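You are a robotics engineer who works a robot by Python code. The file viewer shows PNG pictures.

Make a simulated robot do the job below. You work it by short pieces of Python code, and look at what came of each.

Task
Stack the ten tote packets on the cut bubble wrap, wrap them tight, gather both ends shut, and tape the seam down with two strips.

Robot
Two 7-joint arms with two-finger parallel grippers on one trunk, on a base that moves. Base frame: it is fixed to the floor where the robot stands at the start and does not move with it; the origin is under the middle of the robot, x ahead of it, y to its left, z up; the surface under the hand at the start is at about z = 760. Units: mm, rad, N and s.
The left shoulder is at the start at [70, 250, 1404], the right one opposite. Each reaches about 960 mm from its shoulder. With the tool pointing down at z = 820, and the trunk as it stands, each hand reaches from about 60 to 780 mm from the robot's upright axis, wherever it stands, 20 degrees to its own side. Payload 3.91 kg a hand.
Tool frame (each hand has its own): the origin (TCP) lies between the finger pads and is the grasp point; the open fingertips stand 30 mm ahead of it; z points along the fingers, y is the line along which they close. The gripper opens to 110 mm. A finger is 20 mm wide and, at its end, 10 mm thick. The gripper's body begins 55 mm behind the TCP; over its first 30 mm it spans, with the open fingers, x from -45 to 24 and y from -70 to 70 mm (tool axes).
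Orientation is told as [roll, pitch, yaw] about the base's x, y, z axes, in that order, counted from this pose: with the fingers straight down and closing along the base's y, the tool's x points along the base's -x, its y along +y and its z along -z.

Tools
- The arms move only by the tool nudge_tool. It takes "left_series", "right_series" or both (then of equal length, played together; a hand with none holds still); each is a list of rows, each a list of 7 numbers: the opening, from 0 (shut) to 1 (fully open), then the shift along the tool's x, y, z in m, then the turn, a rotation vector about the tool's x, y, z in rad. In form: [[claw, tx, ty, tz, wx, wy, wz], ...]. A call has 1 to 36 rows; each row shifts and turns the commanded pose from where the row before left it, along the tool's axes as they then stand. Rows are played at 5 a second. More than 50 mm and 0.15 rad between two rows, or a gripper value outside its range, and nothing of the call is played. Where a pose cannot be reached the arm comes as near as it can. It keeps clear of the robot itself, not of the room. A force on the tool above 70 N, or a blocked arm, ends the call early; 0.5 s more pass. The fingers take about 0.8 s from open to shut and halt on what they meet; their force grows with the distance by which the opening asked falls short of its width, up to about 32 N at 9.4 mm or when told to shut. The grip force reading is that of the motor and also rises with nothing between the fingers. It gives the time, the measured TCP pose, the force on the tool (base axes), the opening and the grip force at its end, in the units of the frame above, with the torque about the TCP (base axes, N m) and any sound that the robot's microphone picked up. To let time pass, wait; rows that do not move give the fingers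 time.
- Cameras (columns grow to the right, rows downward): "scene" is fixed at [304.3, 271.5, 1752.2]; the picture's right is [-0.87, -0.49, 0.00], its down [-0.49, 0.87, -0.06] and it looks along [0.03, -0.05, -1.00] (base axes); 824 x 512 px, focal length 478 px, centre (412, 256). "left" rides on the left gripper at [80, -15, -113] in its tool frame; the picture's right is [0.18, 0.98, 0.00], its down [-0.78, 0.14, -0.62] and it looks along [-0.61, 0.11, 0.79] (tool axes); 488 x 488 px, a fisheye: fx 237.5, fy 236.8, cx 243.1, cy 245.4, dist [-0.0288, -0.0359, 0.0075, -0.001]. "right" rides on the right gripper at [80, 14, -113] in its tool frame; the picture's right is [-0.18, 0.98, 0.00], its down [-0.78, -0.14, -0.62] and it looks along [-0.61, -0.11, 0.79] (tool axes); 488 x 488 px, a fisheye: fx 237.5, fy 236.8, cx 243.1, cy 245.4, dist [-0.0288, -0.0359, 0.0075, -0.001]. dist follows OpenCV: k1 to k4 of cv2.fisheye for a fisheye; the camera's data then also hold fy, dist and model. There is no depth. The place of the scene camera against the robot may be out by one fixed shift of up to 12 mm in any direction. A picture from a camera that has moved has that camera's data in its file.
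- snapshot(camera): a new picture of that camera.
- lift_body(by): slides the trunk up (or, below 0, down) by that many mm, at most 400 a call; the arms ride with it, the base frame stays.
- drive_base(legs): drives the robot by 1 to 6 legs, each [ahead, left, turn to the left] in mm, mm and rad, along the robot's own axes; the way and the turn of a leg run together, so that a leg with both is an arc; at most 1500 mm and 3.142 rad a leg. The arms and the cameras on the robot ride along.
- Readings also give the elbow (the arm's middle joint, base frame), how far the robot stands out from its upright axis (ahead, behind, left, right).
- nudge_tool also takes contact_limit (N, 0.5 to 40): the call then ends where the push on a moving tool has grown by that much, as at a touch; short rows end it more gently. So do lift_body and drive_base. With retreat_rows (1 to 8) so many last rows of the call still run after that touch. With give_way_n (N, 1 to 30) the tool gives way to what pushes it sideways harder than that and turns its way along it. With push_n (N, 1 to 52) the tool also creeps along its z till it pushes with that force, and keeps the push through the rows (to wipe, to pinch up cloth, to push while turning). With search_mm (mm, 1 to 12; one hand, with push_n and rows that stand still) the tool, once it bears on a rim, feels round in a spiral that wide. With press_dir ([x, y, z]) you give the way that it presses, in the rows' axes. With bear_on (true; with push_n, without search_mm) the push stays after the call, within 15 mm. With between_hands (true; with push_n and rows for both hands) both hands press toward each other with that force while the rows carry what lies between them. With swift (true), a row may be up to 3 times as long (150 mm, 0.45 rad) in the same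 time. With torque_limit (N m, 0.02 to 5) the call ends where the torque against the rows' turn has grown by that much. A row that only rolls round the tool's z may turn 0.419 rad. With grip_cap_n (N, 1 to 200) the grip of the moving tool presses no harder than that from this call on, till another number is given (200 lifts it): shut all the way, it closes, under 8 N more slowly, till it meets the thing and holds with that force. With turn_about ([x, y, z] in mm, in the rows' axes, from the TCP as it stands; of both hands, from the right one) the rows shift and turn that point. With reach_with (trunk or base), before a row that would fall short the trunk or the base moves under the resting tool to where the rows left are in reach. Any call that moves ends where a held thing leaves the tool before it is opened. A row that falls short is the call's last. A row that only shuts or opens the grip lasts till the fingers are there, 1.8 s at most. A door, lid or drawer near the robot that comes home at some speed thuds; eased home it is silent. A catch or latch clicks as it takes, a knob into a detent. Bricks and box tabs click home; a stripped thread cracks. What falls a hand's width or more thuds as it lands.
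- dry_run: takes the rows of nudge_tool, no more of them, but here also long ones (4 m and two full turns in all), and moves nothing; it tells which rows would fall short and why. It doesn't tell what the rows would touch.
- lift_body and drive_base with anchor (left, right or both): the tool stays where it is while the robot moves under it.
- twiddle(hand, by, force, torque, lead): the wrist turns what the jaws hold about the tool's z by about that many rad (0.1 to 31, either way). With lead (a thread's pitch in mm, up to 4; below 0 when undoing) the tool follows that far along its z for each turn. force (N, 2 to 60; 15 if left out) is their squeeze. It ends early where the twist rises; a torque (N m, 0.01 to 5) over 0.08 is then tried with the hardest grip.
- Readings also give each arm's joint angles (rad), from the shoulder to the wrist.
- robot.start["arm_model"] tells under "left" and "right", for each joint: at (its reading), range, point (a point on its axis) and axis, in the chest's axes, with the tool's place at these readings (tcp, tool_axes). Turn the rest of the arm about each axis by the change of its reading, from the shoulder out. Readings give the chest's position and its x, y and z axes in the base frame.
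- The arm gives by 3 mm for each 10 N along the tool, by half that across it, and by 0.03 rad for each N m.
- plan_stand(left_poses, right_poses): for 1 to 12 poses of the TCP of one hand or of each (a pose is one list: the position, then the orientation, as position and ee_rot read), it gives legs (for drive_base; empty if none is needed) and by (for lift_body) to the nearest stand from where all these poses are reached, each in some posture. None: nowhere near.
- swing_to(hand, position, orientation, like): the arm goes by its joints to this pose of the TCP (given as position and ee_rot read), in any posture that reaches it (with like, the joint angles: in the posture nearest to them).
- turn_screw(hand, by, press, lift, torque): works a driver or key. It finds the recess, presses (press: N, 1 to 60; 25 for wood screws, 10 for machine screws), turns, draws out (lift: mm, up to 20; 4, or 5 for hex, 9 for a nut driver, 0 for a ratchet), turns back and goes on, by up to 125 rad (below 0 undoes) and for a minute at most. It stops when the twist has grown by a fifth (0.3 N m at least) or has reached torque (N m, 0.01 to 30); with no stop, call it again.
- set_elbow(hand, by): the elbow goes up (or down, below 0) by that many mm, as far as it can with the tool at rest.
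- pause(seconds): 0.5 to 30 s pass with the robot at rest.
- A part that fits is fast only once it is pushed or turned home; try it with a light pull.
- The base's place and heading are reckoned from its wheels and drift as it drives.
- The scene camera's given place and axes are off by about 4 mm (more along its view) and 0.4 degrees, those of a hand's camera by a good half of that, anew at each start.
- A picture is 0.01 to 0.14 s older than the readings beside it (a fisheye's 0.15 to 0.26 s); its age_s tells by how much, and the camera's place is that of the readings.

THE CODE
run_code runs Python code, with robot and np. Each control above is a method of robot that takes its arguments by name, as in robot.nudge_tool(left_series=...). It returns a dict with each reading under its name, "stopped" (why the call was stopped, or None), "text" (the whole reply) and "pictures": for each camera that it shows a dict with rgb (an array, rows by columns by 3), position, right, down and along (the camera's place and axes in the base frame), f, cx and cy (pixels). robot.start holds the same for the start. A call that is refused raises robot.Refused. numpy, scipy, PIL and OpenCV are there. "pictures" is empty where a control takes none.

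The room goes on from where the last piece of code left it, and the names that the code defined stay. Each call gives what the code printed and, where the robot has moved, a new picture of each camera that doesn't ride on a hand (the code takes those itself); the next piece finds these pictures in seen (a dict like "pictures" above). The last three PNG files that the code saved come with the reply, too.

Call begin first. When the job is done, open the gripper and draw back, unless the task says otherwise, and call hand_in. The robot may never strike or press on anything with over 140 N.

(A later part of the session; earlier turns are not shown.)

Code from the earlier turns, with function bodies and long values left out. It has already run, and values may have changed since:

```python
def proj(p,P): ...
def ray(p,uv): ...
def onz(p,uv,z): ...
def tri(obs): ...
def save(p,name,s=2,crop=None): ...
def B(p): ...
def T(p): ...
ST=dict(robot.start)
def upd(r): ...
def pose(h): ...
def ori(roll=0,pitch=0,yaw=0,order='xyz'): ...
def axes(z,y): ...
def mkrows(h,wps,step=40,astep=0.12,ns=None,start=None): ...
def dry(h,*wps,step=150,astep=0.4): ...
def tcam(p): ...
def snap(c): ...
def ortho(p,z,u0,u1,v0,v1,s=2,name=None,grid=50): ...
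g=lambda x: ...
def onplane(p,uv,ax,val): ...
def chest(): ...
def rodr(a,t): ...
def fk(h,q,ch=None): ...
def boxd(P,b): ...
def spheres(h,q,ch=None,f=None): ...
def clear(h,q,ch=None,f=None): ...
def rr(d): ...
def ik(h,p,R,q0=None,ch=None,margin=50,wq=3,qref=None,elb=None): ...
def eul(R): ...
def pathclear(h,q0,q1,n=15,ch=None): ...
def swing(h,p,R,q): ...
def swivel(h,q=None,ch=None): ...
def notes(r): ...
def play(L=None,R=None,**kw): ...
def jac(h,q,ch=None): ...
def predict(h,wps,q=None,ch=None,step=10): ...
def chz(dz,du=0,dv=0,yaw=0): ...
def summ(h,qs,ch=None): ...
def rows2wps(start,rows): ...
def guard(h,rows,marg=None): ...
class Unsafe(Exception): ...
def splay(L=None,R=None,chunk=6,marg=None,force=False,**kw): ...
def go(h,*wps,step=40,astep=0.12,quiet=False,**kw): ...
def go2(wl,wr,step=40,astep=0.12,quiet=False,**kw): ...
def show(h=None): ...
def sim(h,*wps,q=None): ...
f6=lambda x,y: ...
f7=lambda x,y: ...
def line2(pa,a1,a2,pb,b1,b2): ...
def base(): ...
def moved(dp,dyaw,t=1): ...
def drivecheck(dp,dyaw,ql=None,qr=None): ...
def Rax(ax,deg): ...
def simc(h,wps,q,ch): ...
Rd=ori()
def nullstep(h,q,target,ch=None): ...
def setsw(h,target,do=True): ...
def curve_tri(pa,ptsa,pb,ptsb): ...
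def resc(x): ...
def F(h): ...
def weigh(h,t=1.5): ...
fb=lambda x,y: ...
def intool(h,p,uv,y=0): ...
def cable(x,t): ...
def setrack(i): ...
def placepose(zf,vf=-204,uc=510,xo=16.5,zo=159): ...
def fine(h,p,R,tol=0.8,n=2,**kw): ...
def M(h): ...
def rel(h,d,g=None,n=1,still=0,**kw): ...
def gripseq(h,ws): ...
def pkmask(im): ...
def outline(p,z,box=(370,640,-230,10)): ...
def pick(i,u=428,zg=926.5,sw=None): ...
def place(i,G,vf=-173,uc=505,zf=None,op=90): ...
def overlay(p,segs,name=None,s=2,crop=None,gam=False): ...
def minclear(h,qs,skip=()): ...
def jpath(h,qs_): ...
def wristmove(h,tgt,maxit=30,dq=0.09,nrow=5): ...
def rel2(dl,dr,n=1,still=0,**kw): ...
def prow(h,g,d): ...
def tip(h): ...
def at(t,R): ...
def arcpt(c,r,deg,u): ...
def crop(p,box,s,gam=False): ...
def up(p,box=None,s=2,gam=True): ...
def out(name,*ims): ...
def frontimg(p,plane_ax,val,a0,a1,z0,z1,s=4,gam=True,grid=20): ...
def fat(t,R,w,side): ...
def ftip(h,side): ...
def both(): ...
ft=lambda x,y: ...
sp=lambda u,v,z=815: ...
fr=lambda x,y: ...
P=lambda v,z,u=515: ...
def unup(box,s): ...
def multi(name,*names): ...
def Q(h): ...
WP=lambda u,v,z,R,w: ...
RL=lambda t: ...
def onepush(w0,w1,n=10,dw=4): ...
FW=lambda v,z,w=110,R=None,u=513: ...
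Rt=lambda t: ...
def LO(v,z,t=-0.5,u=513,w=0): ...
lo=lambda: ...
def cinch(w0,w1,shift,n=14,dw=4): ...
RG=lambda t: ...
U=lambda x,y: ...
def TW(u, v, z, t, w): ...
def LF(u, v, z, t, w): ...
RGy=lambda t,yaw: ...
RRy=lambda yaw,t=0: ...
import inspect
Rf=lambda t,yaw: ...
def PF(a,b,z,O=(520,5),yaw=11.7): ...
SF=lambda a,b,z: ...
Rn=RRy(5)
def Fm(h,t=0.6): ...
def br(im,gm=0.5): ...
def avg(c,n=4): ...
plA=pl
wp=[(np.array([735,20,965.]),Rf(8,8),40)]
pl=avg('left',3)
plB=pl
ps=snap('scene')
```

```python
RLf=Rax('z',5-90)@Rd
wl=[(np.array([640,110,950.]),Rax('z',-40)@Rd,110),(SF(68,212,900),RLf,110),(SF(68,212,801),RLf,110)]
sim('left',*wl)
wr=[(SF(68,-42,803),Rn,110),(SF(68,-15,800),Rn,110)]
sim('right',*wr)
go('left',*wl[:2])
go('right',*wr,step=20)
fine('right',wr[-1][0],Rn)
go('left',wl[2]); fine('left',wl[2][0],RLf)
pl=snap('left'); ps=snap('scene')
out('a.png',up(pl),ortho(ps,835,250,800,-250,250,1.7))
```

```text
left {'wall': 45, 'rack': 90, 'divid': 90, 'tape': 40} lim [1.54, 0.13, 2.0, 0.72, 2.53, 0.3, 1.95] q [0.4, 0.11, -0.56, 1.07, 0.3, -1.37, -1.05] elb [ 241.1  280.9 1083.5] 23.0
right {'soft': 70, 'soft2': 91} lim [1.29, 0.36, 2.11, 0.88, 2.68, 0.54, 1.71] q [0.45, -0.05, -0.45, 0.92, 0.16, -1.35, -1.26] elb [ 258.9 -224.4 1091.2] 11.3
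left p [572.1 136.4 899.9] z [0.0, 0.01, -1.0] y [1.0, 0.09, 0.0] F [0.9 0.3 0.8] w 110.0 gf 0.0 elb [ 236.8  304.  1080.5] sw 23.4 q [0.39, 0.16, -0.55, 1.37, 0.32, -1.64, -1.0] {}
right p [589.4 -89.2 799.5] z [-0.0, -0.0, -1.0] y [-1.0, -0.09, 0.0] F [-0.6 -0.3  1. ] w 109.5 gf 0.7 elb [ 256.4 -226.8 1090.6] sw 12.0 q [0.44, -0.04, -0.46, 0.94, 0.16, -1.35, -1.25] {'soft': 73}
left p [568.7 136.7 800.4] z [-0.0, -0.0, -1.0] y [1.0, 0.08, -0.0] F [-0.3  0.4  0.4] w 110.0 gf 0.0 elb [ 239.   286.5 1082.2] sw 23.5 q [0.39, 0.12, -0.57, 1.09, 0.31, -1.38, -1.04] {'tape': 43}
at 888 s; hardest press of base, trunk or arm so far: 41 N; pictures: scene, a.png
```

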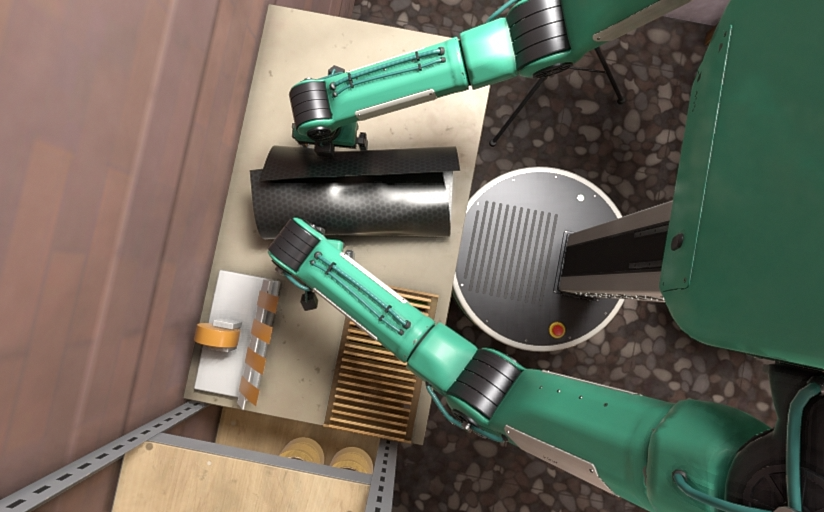

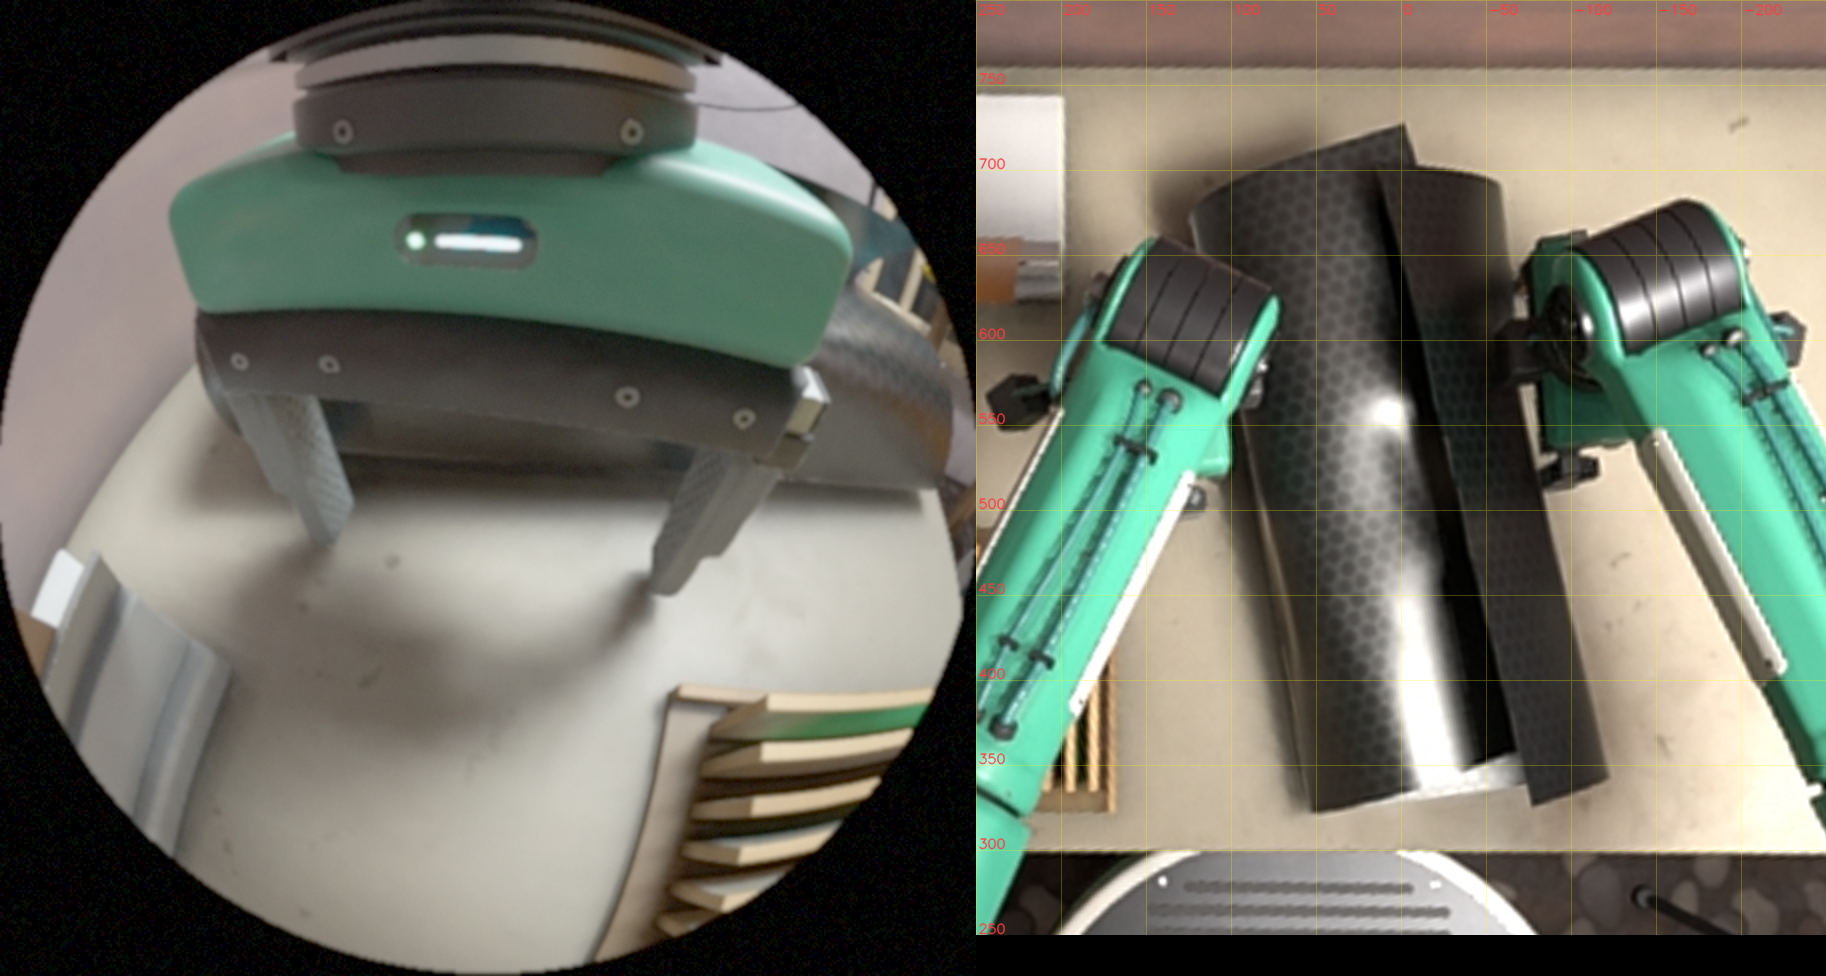

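```python
im0=br(ortho(pl,763,300,740,20,180,2.0),0.7)
for b in (195,180):
    go('left',(SF(68,b,801),RLf,110),step=5,quiet=True)
    print(b,pose('left')[0],np.round(F('left'),1),np.round(F('right'),1))
pl=snap('left'); ps=snap('scene')
out('a.png',im0,br(ortho(pl,763,300,740,20,180,2.0),0.7),ortho(ps,835,250,800,-250,250,1.6))
```

```text
195 [569.9 118.  801.7] [-0.3  0.8  0.2] [ 0.3  0.9 -0.2]
180 [573.7 105.6 802.2] [-0.2 -0.3 -0.2] [ 0.3  0.1 -0.8]
at 890 s; hardest press of base, trunk or arm so far: 41 N; pictures: scene, a.png
```

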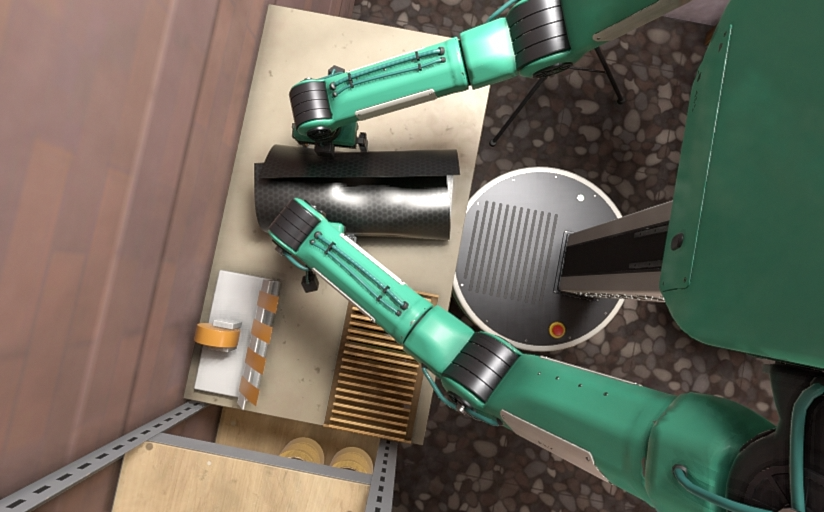

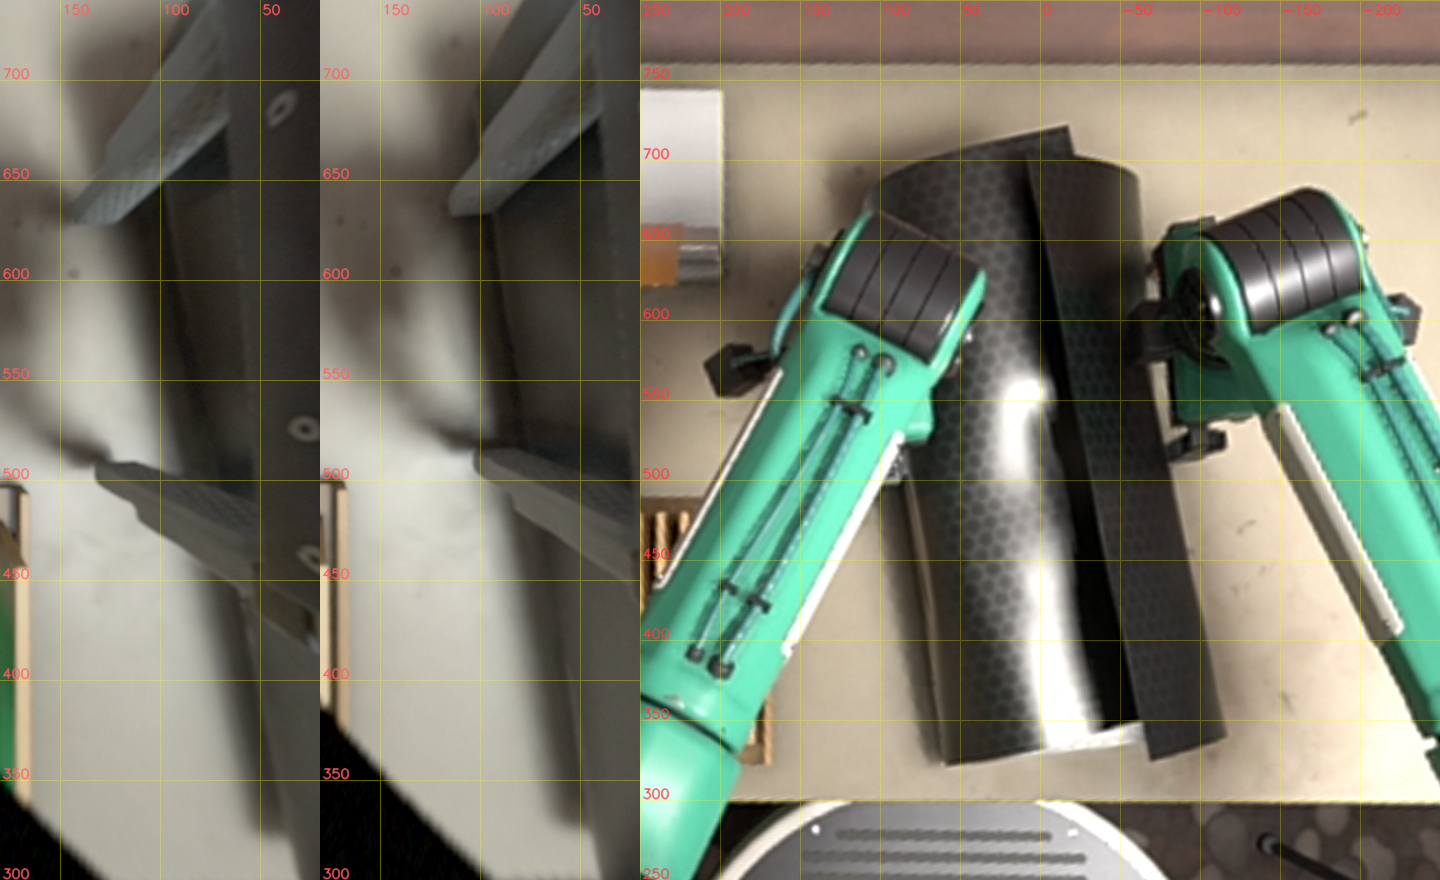

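```python
for b in (168,158):
    go('left',(SF(68,b,801),RLf,110),step=5,quiet=True)
    print(b,pose('left')[0],np.round(F('left'),1),np.round(F('right'),1))
r=rel('left',np.array([np.sin(np.radians(5)),-np.cos(np.radians(5)),0])*16,n=8,contact_limit=5)
print(r['stopped']); show()
pl=snap('left'); ps=snap('scene'); pr=snap('right')
out('a.png',br(ortho(pl,763,300,740,20,180,2.0),0.7),br(ortho(pr,763,300,740,-180,-20,2.0),0.7),ortho(ps,835,250,800,-250,250,1.6))
```

```text
168 [573.4  91.  801.1] [-0.5  1.3  0.1] [-0.2 -0.3  0.3]
158 [572.7  82.5 799.9] [-0.8  2.2  0.1] [ 1.2 -1.8  0.3]
NOTE: ["stopped in row 5 (left hand): the force on the tool changed by as much as was asked; the commanded pose now lies on the row's line, as far along as the tool got"]
stopped in row 5 (left hand): the force on the tool changed by as much as was asked; the commanded pose now lies on the row's line, as far along as the tool got
left p [573.5  77.2 800.9] z [-0.0, 0.0, -1.0] y [1.0, 0.08, 0.0] F [-0.6  3.   0.5] w 110.0 gf 0.0 elb [ 255.1  242.6 1086.9] sw 19.7 q [0.44, 0.02, -0.61, 1.0, 0.26, -1.36, -0.98] {'tape': 63}
right p [589.9 -91.5 797.9] z [-0.01, -0.01, -1.0] y [-1.0, -0.09, 0.01] F [ 0.8 -1.9 -1.1] w 109.5 gf 0.3 elb [ 256.6 -228.2 1090.6] sw 12.4 q [0.44, -0.03, -0.46, 0.94, 0.17, -1.36, -1.26] {'soft': 72}
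at 894 s; hardest press of base, trunk or arm so far: 41 N; pictures: scene, a.png
```

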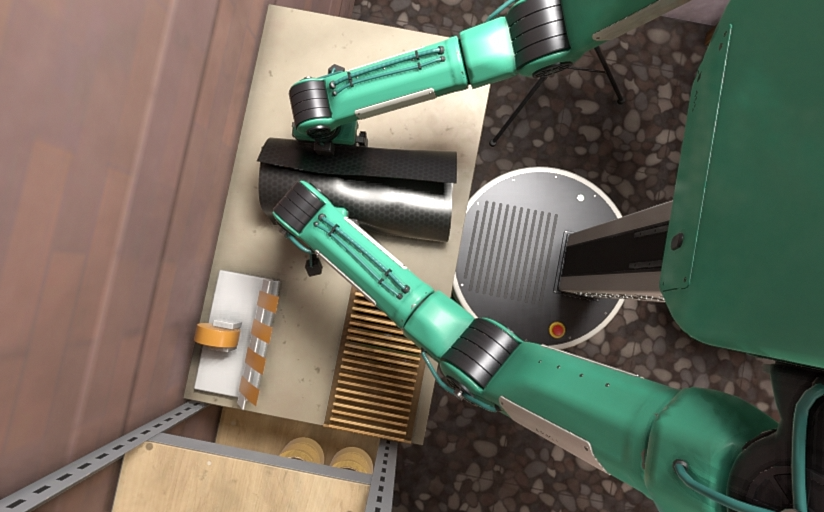

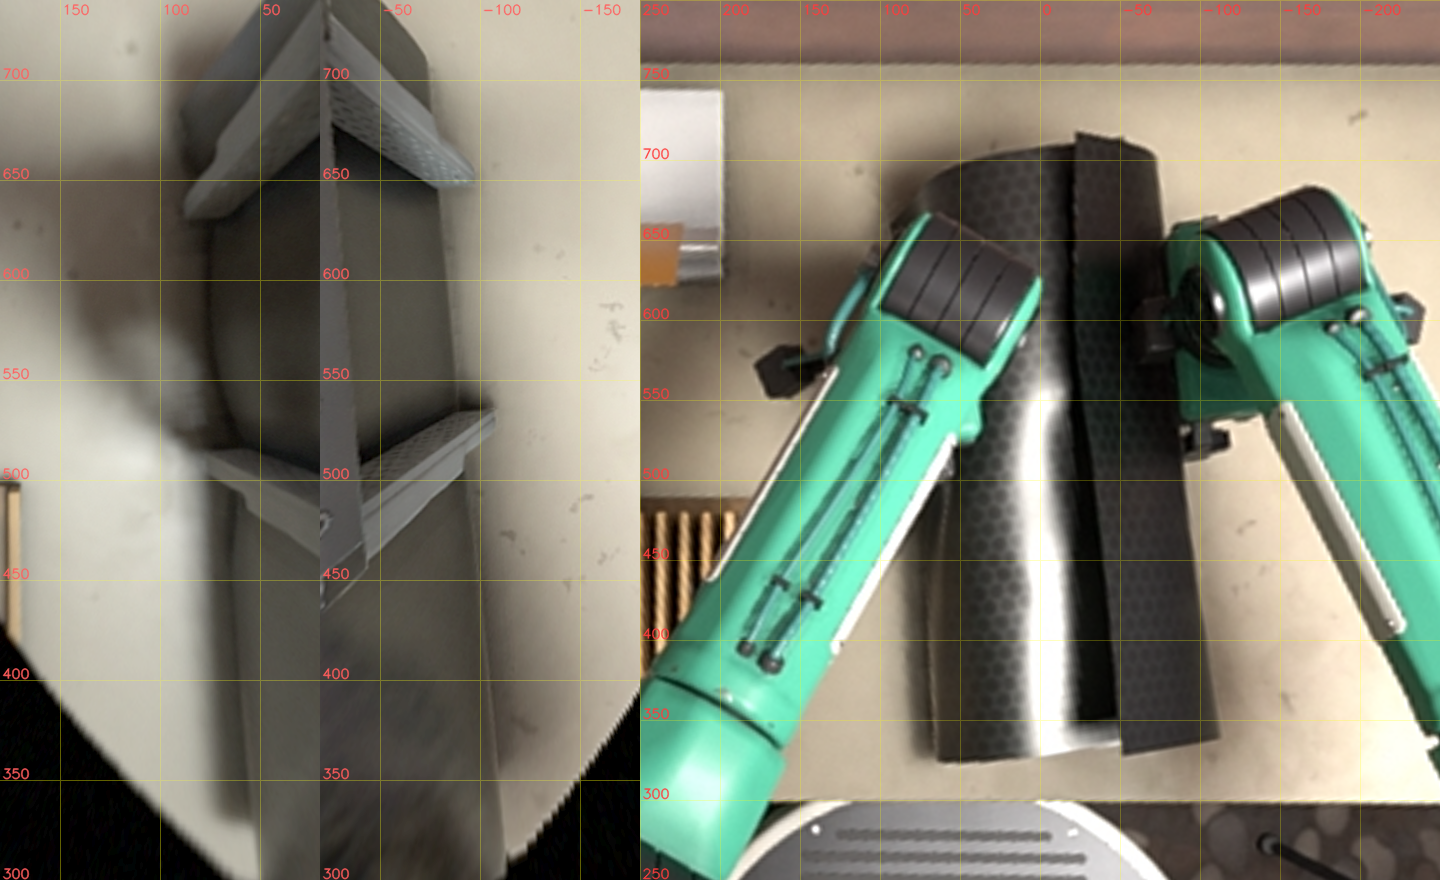

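```python
bdir=np.array([-np.sin(np.radians(5)),np.cos(np.radians(5)),0])
def gap(): return round(float((pose('left')[0]-pose('right')[0])@bdir-20),1)
for i in range(4):
    rel('left',-bdir*3,n=2,still=2)
    print(gap(),np.round(F('left'),1),np.round(M('left')),np.round(F('right'),1),np.round(M('right')))
    if F('left')[1]>11: break
show()
```

```text
150.6 [-0.1  5.2  1.2] [29. 54. 40.] [ 1.1 -4.4 -0.4] [-22.  29. -40.]
151.1 [0.4 8.4 2. ] [10. 28. 90.] [-0.1 -6.7 -0.3] [-31.  63. -50.]
149.9 [-0.6 11.5  0.5] [-19.   6.  50.] [  0.6 -10.4   0.3] [ 79.  47. -90.]
left p [574.8  72.7 799.9] z [-0.0, 0.01, -1.0] y [1.0, 0.09, -0.0] F [-0.6 11.5  0.5] w 110.0 gf 0.0 elb [ 256.6  239.6 1090.5] sw 19.4 q [0.44, 0.0, -0.62, 0.98, 0.25, -1.36, -0.97] {'tape': 66}
right p [590.1 -96.6 799.4] z [-0.01, -0.01, -1.0] y [-1.0, -0.09, 0.01] F [  0.6 -10.4   0.3] w 109.5 gf 0.6 elb [ 257.4 -228.6 1088.2] sw 12.5 q [0.44, -0.03, -0.46, 0.94, 0.17, -1.36, -1.26] {'soft': 72}
at 897 s; hardest press of base, trunk or arm so far: 41 N; pictures: scene
```

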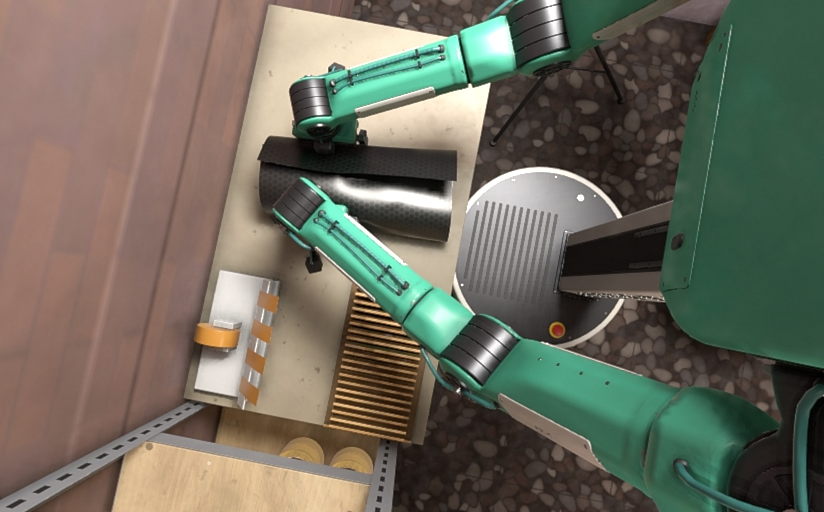

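```python
go2([(SF(68,158,801),RLf,110)],[(SF(68,-24,801),Rn,110)],step=4,quiet=True)
go('left',(SF(68,185,803),RLf,110),(SF(68,190,930),RLf,110),quiet=True)
go('right',(SF(68,-50,803),Rn,110),(SF(-30,-66,805),Rn,110),step=20)
R5=Rax('z',5)@Rd
wl=[(SF(150,100,950),Rax('z',-30)@Rf(5,0),0),(SF(185,60,950),Rf(5,5),0)]
sim('left',*wl)
go('left',*wl)
pl=avg('left',2); plA=pl; ps=snap('scene')
out('a.png',up(pl),br(ortho(pl,832,520,780,-130,130,3.4),0.6))
```

```text
right p [ 494.8 -149.6  806.6] z [-0.0, -0.0, -1.0] y [-1.0, -0.08, 0.0] F [-0.5 -0.8  0.7] w 109.6 gf 0.0 elb [ 152.4 -293.6 1053.4] sw 15.7 q [0.17, 0.13, -0.46, 1.37, 0.19, -1.47, -1.24] {'soft': 66}
left {'wall': 70} lim [1.58, 0.11, 2.0, 0.73, 2.53, 0.29, 2.05] q [0.73, -0.29, -0.24, 0.76, -0.09, -1.46, 0.46] elb [ 339.1  128.5 1172.1] -3.1
left p [698.8  -6.6 951. ] z [0.09, 0.02, -1.0] y [-0.08, 1.0, 0.01] F [0.2 0.5 0. ] w 0.0 gf 21.8 elb [ 338.9  137.2 1173.2] sw -0.2 q [0.72, -0.28, -0.29, 0.79, -0.05, -1.48, 0.48] {'wall': 75}
at 907 s; hardest press of base, trunk or arm so far: 41 N; pictures: scene, a.png
```

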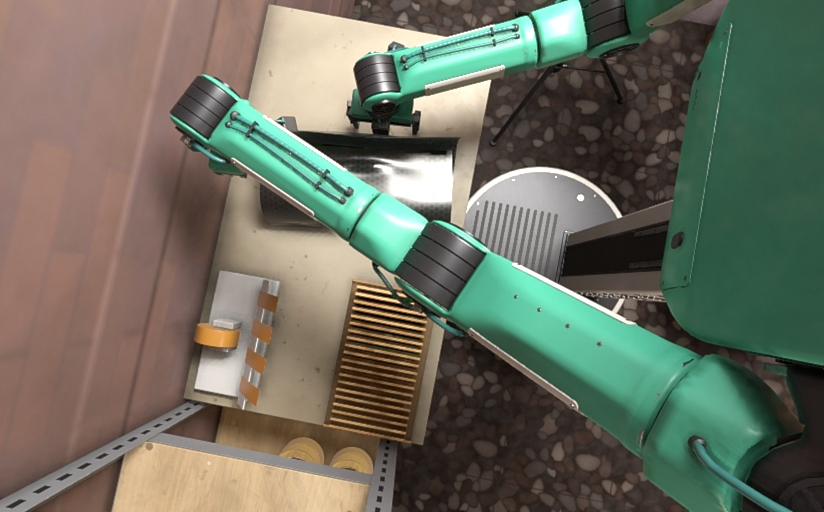

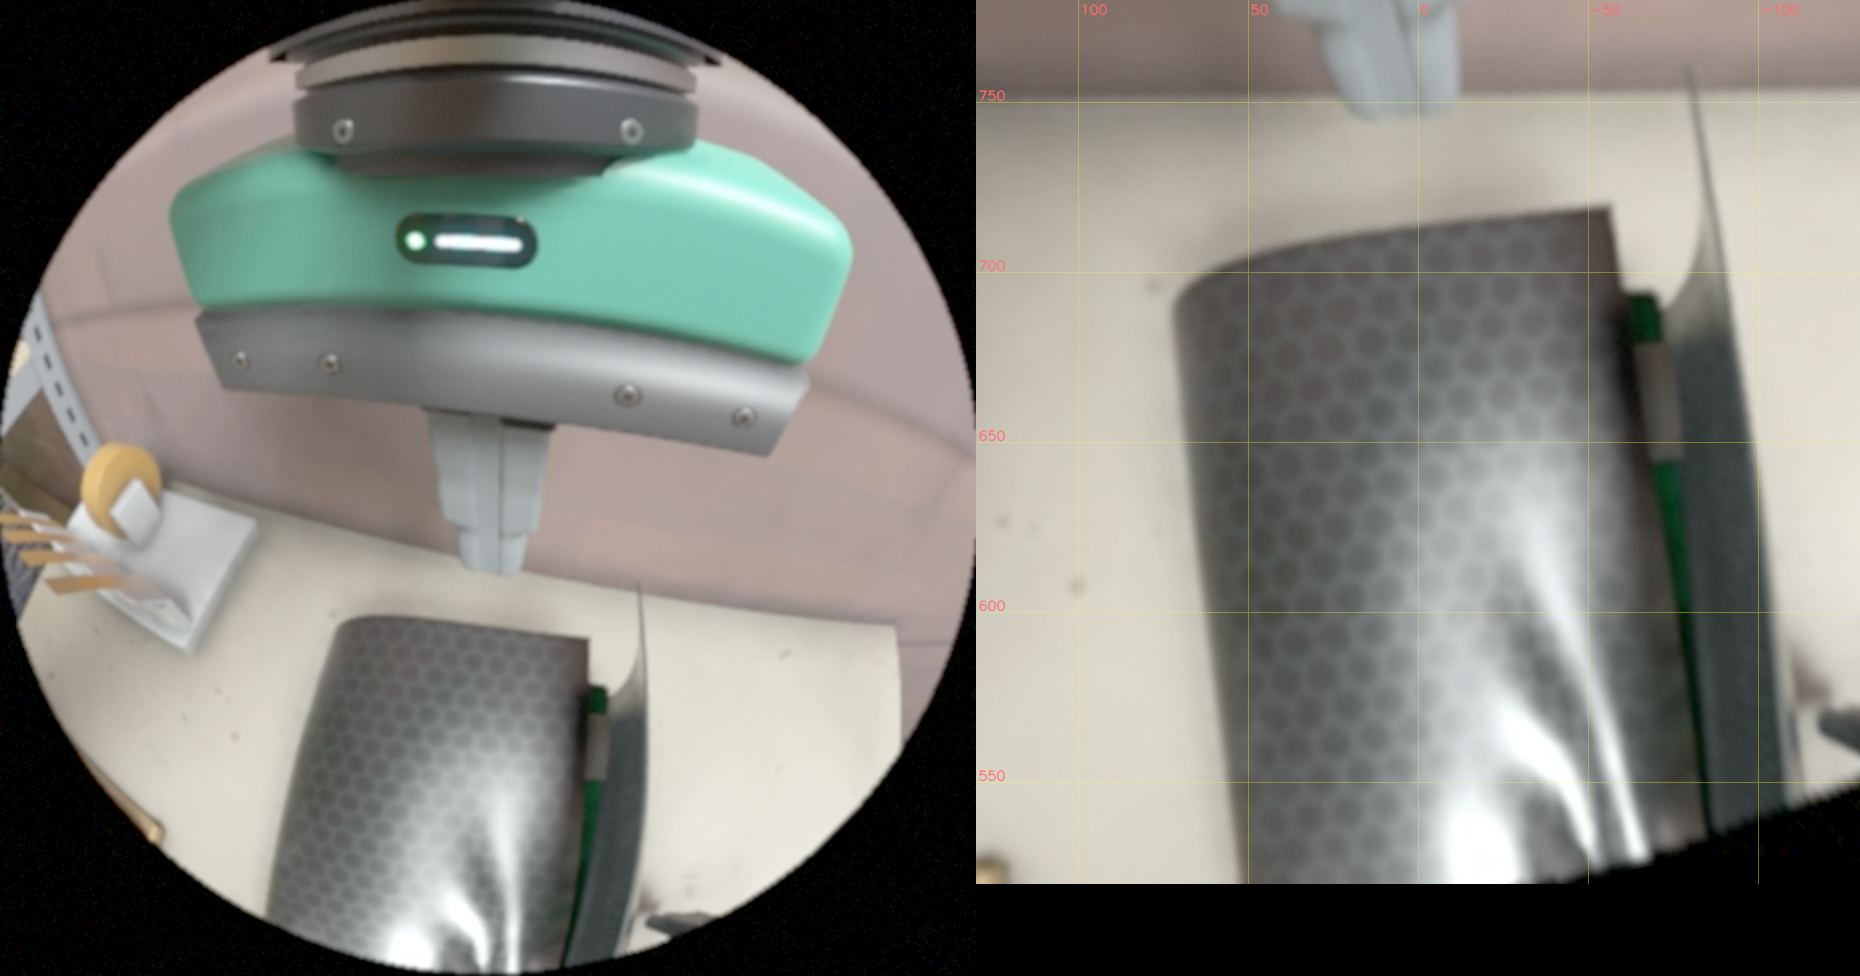

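```python
go('right',(SF(-30,-92,807),Rn,110),step=15)
wl=[WP(680,-60,915,Rf(3,5),0)]
sim('left',*wl)
go('left',*wl)
pl=avg('left',2); plB=pl
out('a.png',up(pl),br(ortho(pl,832,520,780,-160,100,3.4),0.6))
print(tri([(plA,U(589,639)),(plB,U(589,639))]))
```

```text
right p [ 498.1 -174.7  805.3] z [-0.0, -0.0, -1.0] y [-1.0, -0.08, 0.0] F [-0.4  0.   0.1] w 109.6 gf 0.0 elb [ 153.9 -307.  1056.1] sw 18.1 q [0.17, 0.17, -0.44, 1.38, 0.22, -1.47, -1.27] {'soft': 60}
left {'wall': 75} lim [1.87, 0.05, 2.26, 0.63, 2.8, 0.54, 2.45] q [0.76, -0.35, -0.3, 0.67, -0.06, -1.44, 0.55] elb [ 340.3  103.3 1185.6] -2.1
left p [679.9 -59.6 948.5] z [0.05, 0.01, -1.0] y [-0.09, 1.0, 0.0] F [ 1.1 -0.8 -0.2] w 0.0 gf 22.1 elb [ 348.8  127.3 1183.5] sw 10.1 q [0.78, -0.29, -0.5, 0.7, 0.13, -1.46, 0.64] {}
(array([ 357.9,    4.2, 1574.9]), array([25.3, 25.3]))
at 909 s; hardest press of base, trunk or arm so far: 41 N; pictures: scene, a.png
```

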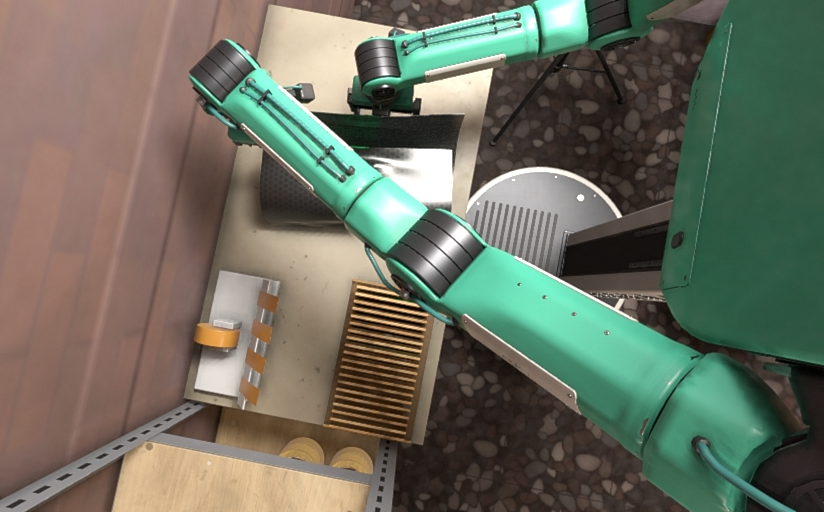

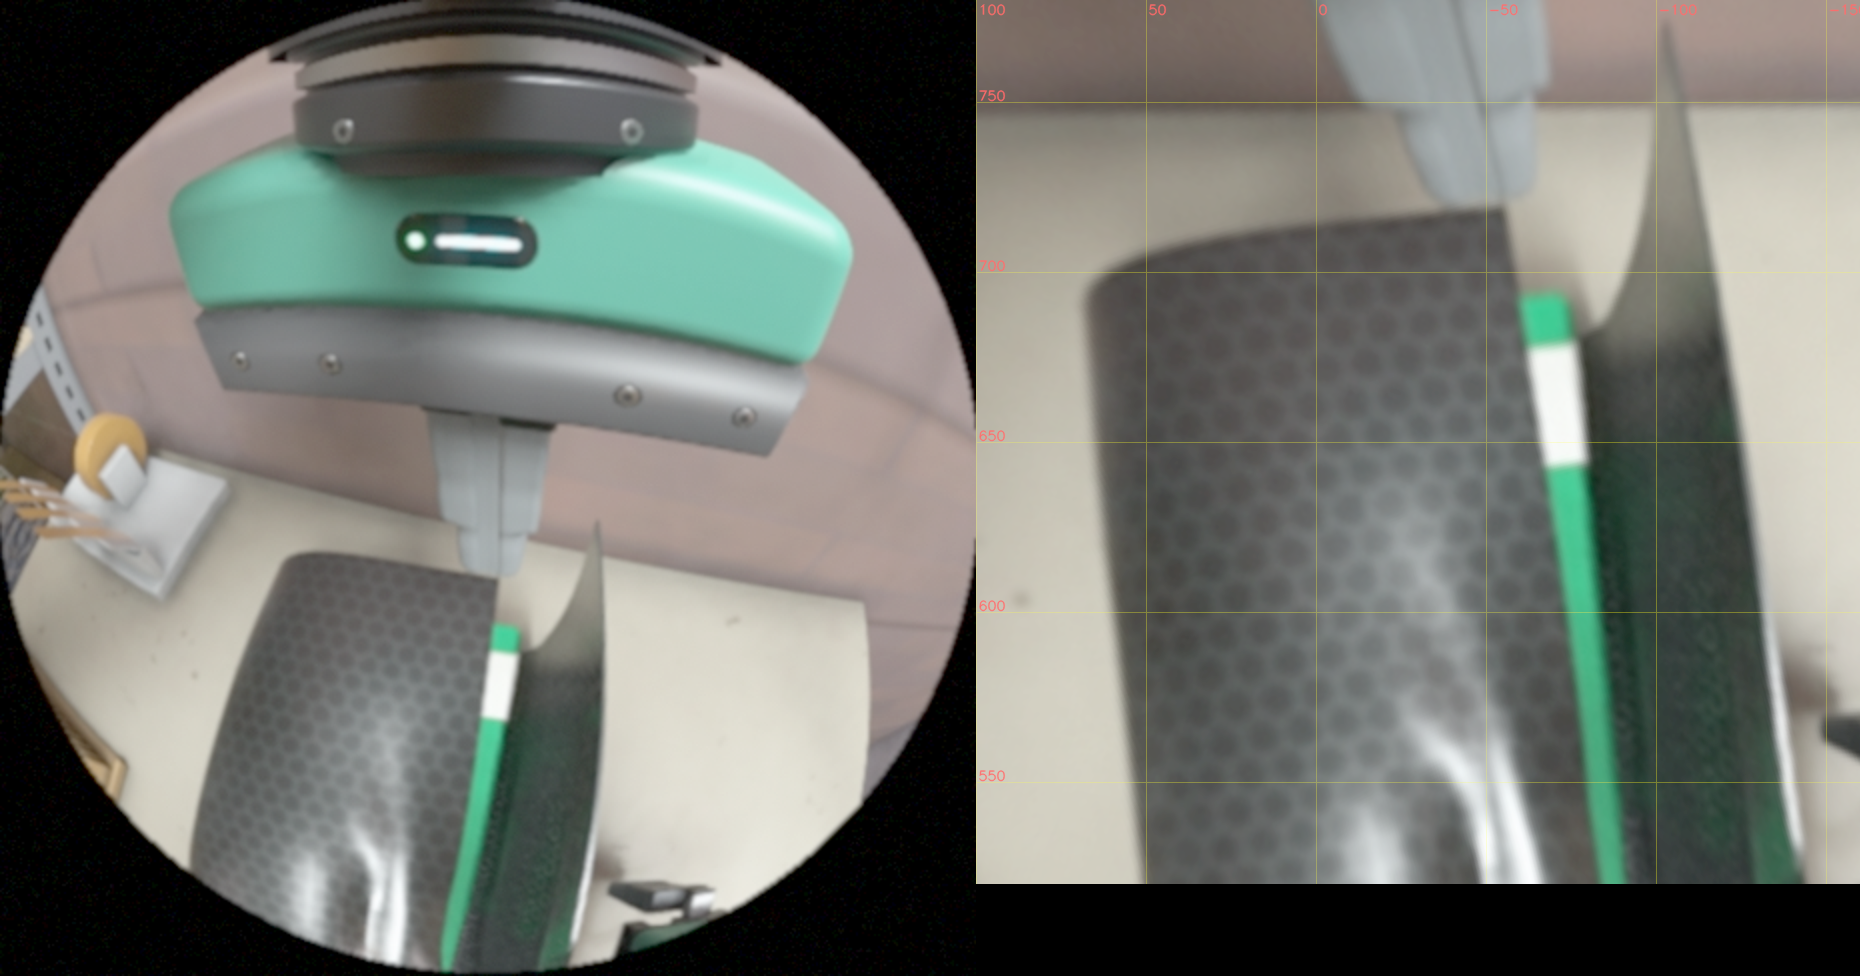

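```python
print(tri([(plA,U(589,639)),(plB,U(498,579))]), tri([(plA,U(606,686)),(plB,U(518,626))]))
R6=Rax('z',6)@Rd
wl=[WP(690,-74,880,R6,0),WP(690,-74,837,R6,0),WP(686,-4,837,R6,0),WP(703,-2,837,R6,0),WP(703,-2,769,R6,0),WP(625,-10,769,R6,0)]
sim('left',*wl)
go('left',wl[0],quiet=True); go('left',wl[1],quiet=True); fine('left',wl[1][0],R6); print(tip('left'))
go('left',wl[2],step=12); print(tip('left'))
pl=snap('left')
out('a.png',up(pl))
```

```text
(array([716.7, -55. , 837.9]), array([0.2, 0.2])) (array([700. , -70.8, 820.4]), array([0.3, 0.3]))
left {'wall': 67} lim [1.19, -0.35, 1.83, -1.61, 2.49, -0.02, 2.19] q [0.7, -0.24, -0.57, 0.44, 0.22, -1.15, 0.6] elb [ 330.6  143.4 1157.6] 14.3
Traceback (most recent call last):
  File "code201", line 5, in <module>
    go('left',wl[0],quiet=True); go('left',wl[1],quiet=True); fine('left',wl[1][0],R6); print(tip('left'))
    ~~^^^^^^^^^^^^^^^^^^^^^^^^^
  File "code17", line 39, in go
    r=splay(L=rows,**kw) if h=='left' else splay(R=rows,**kw)
      ~~~~~^^^^^^^^^^^^^
  File "code17", line 32, in splay
    if bad: raise Unsafe(f'{h} at row {i}/{n}: {bad}')
            ^^^^^^^^^^^^^^^^^^^^^^^^^^^^^^^^^^^^^^^^^^
Unsafe: left at row 0/2: {'lim': [1.79, -0.07, 2.06, -0.28, 2.64, 0.55, 2.37]}
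at 909 s; hardest press of base, trunk or arm so far: 41 N; pictures: none, as the robot has not moved
```

```python
print(ST['chest'] if 'chest' in ST else [k for k in ST])
for d in (60,90,120):
    print('d',d)
    dz=np.array([0,0,d])
    p,R=pose('right'); sim('right',(p+dz,R,110))
    sim('left',*[(w[0]+dz,w[1],w[2]) for w in wl])
```

```text
['stopped', 'text', 't', 'left_position', 'left_ee_rot', 'left_force', 'left_moment', 'left_width', 'left_grip_force', 'left_joint angles', 'left_elbow', 'right_position', 'right_ee_rot', 'right_force', 'right_moment', 'right_width', 'right_grip_force', 'right_joint angles', 'right_elbow', 'trunk travel left (down, up)', 'robot x, y, heading', 'stands out', 'chest position', 'chest axes', 'pictures', 'arm_model', "left joints allow a turn about the tool's z of", "right joints allow a turn about the tool's z of", 'the left forearm leant on something, up to 37 N', 'stops so far', 'stopped in row 5 (left hand)', 'the left forearm leant on something, up to 7 N', 'the right upper arm leant on something, up to 10 N', 'left_mean force', 'right_mean force', 'the left forearm leant on something, up to 46 N', 'hardest press of base, trunk or arm so far', 'the left forearm leant on something, up to 29 N', 'the right forearm leant on something, up to 16 N', 'stopped in row 6 (right hand)', 'right_still pressing with', 'stopped in row 8 (right hand)', 'stopped in row 5 (right hand)']
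d 60
right {'soft': 58, 'soft2': 91, 'cable': 110} lim [1.32, 0.56, 2.14, 0.98, 2.64, 0.38, 1.73] q [0.17, 0.17, -0.41, 1.53, 0.22, -1.62, -1.26] elb [ 155.1 -314.3 1056. ] 17.3
left {'wall': 55} lim [1.74, -0.07, 2.06, -0.61, 2.58, 0.55, 2.37] q [1.23, -0.47, -0.35, -0.57, 0.28, -0.71, 0.44] elb [ 409.6   59.3 1342.5] -167.6
d 90
right {'soft': 57, 'soft2': 91, 'cable': 110} lim [1.32, 0.56, 2.14, 0.9, 2.63, 0.31, 1.73] q [0.18, 0.18, -0.4, 1.61, 0.23, -1.7, -1.25] elb [ 157.4 -316.9 1057. ] 17.2
left {'wall': 55} lim [1.74, 0.06, 2.06, 0.14, 2.66, 0.45, 2.36] q [0.59, -0.19, -0.49, 0.89, 0.13, -1.49, 0.6] elb [ 301.4  164.  1127.5] 8.7
d 120
right {'soft': 57, 'soft2': 91, 'cable': 110} lim [1.32, 0.56, 2.14, 0.83, 2.62, 0.23, 1.73] q [0.19, 0.18, -0.4, 1.68, 0.24, -1.78, -1.24] elb [ 161.7 -318.5 1058.2] 17.1
left {'wall': 55} lim [1.73, 0.07, 2.06, 0.44, 2.67, 0.37, 2.36] q [0.58, -0.18, -0.5, 0.99, 0.14, -1.58, 0.61] elb [ 300.3  167.9 1125.7] 8.9
at 909 s; hardest press of base, trunk or arm so far: 41 N; pictures: none, as the robot has not moved
```

```python
print(ST['chest position'],robot.start['chest position'],ST['trunk travel left (down, up)'])
r=notes(upd(robot.lift_body(by=-105,anchor='both')))
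print(r['stopped'],ST['chest position']); show()
sim('left',*wl)
```

```text
[4.8, -0.4, 1443.1] [4.1, 2.2, 1403.8] [-879.0, 61.0]
None [4.8, 0.1, 1341.8]
left p [680.8 -59.5 949.2] z [0.05, 0.0, -1.0] y [-0.09, 1.0, -0.0] F [0.2 0.  0. ] w 0.0 gf 22.0 elb [ 359.4  134.4 1086. ] sw 10.7 q [0.79, -0.27, -0.5, 0.96, 0.15, -1.73, 0.65] {}
right p [ 498.  -174.3  807.9] z [-0.0, -0.0, -1.0] y [-1.0, -0.08, 0.0] F [ 0.2 -0.5 -0.3] w 109.6 gf 0.0 elb [ 155.3 -320.2  957.5] sw 17.4 q [0.17, 0.19, -0.4, 1.66, 0.24, -1.74, -1.24] {'soft': 56}
left {'wall': 55} lim [1.74, 0.07, 2.06, 0.3, 2.66, 0.28, 2.35] q [0.59, -0.18, -0.5, 0.93, 0.14, -1.53, 0.61] elb [ 301.5  167.3 1025.4] 9.3
at 911 s; hardest press of base, trunk or arm so far: 41 N; pictures: scene
```

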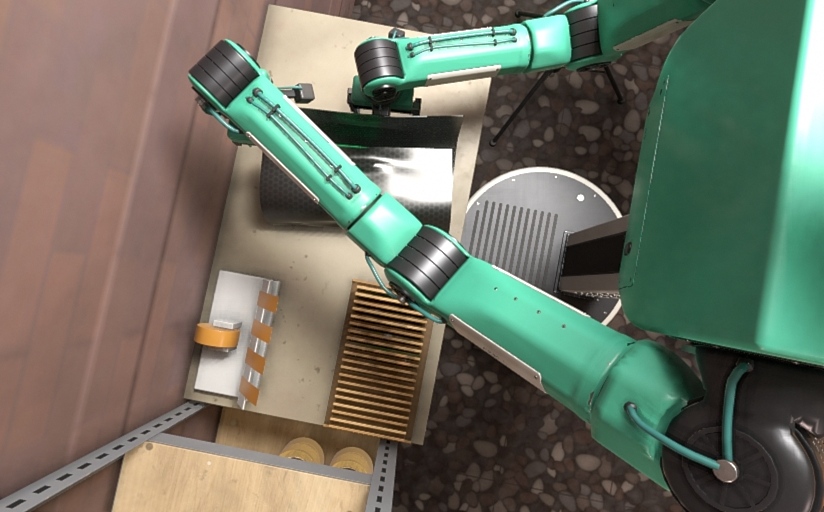

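```python
go('left',wl[0],quiet=True); go('left',wl[1],quiet=True); fine('left',wl[1][0],R6); print(tip('left'))
p0=snap('left')
go('left',wl[2],step=12); print(tip('left'))
pl=snap('left')
out('a.png',up(p0),up(pl))
```

```text
[689.8 -74.2 835.7]
left p [685.6  -3.7 868. ] z [-0.0, -0.0, -1.0] y [-0.11, 0.99, -0.0] F [0.  0.6 0.8] w 0.0 gf 21.5 elb [ 355.2  167.7 1067.8] sw 14.2 q [0.77, -0.18, -0.51, 0.85, 0.23, -1.6, 0.6] {'wall': 76}
[685.6  -3.7 838. ]
at 916 s; hardest press of base, trunk or arm so far: 41 N; pictures: scene, a.png
```

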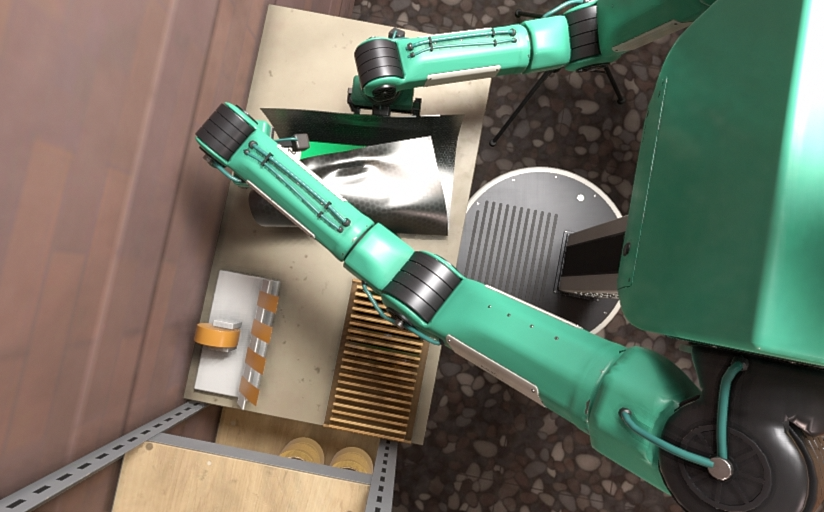

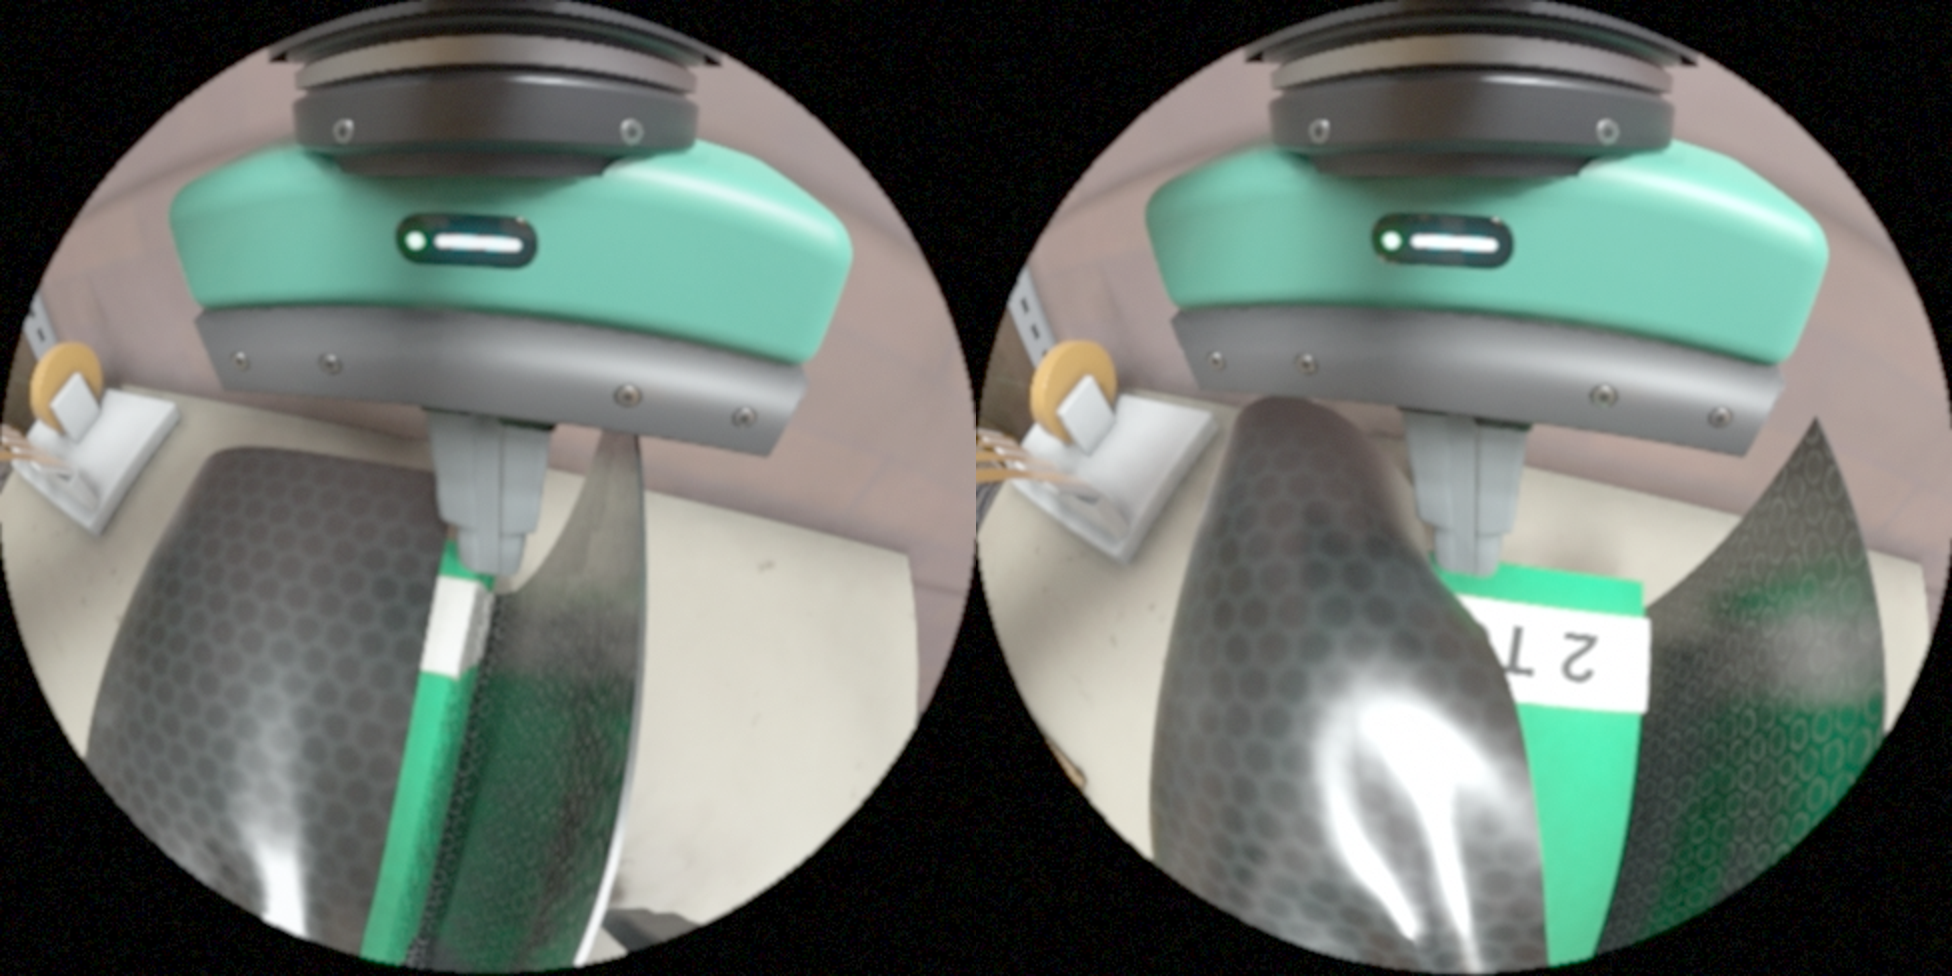

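```python
go('left',WP(706,-2,837,R6,0),quiet=True); fine('left',WP(706,-2,837,R6,0)[0],R6); print(tip('left'))
p0=snap('left')
r=go('left',WP(706,-2,769,R6,0),step=12,contact_limit=4); print(tip('left'),r['stopped'])
pl=snap('left')
out('a.png',up(p0),up(pl))
```

```text
[705.8  -1.5 837. ]
left p [705.3  -3.5 799.4] z [0.0, 0.0, -1.0] y [-0.11, 0.99, 0.0] F [1.9 0.7 2.1] w 0.0 gf 22.4 elb [ 382.2  142.  1113.6] sw 14.8 q [0.9, -0.26, -0.48, 0.38, 0.23, -1.29, 0.54] {'wall': 57}
[705.4  -3.4 769.4] None
at 922 s; hardest press of base, trunk or arm so far: 41 N; pictures: scene, a.png
```

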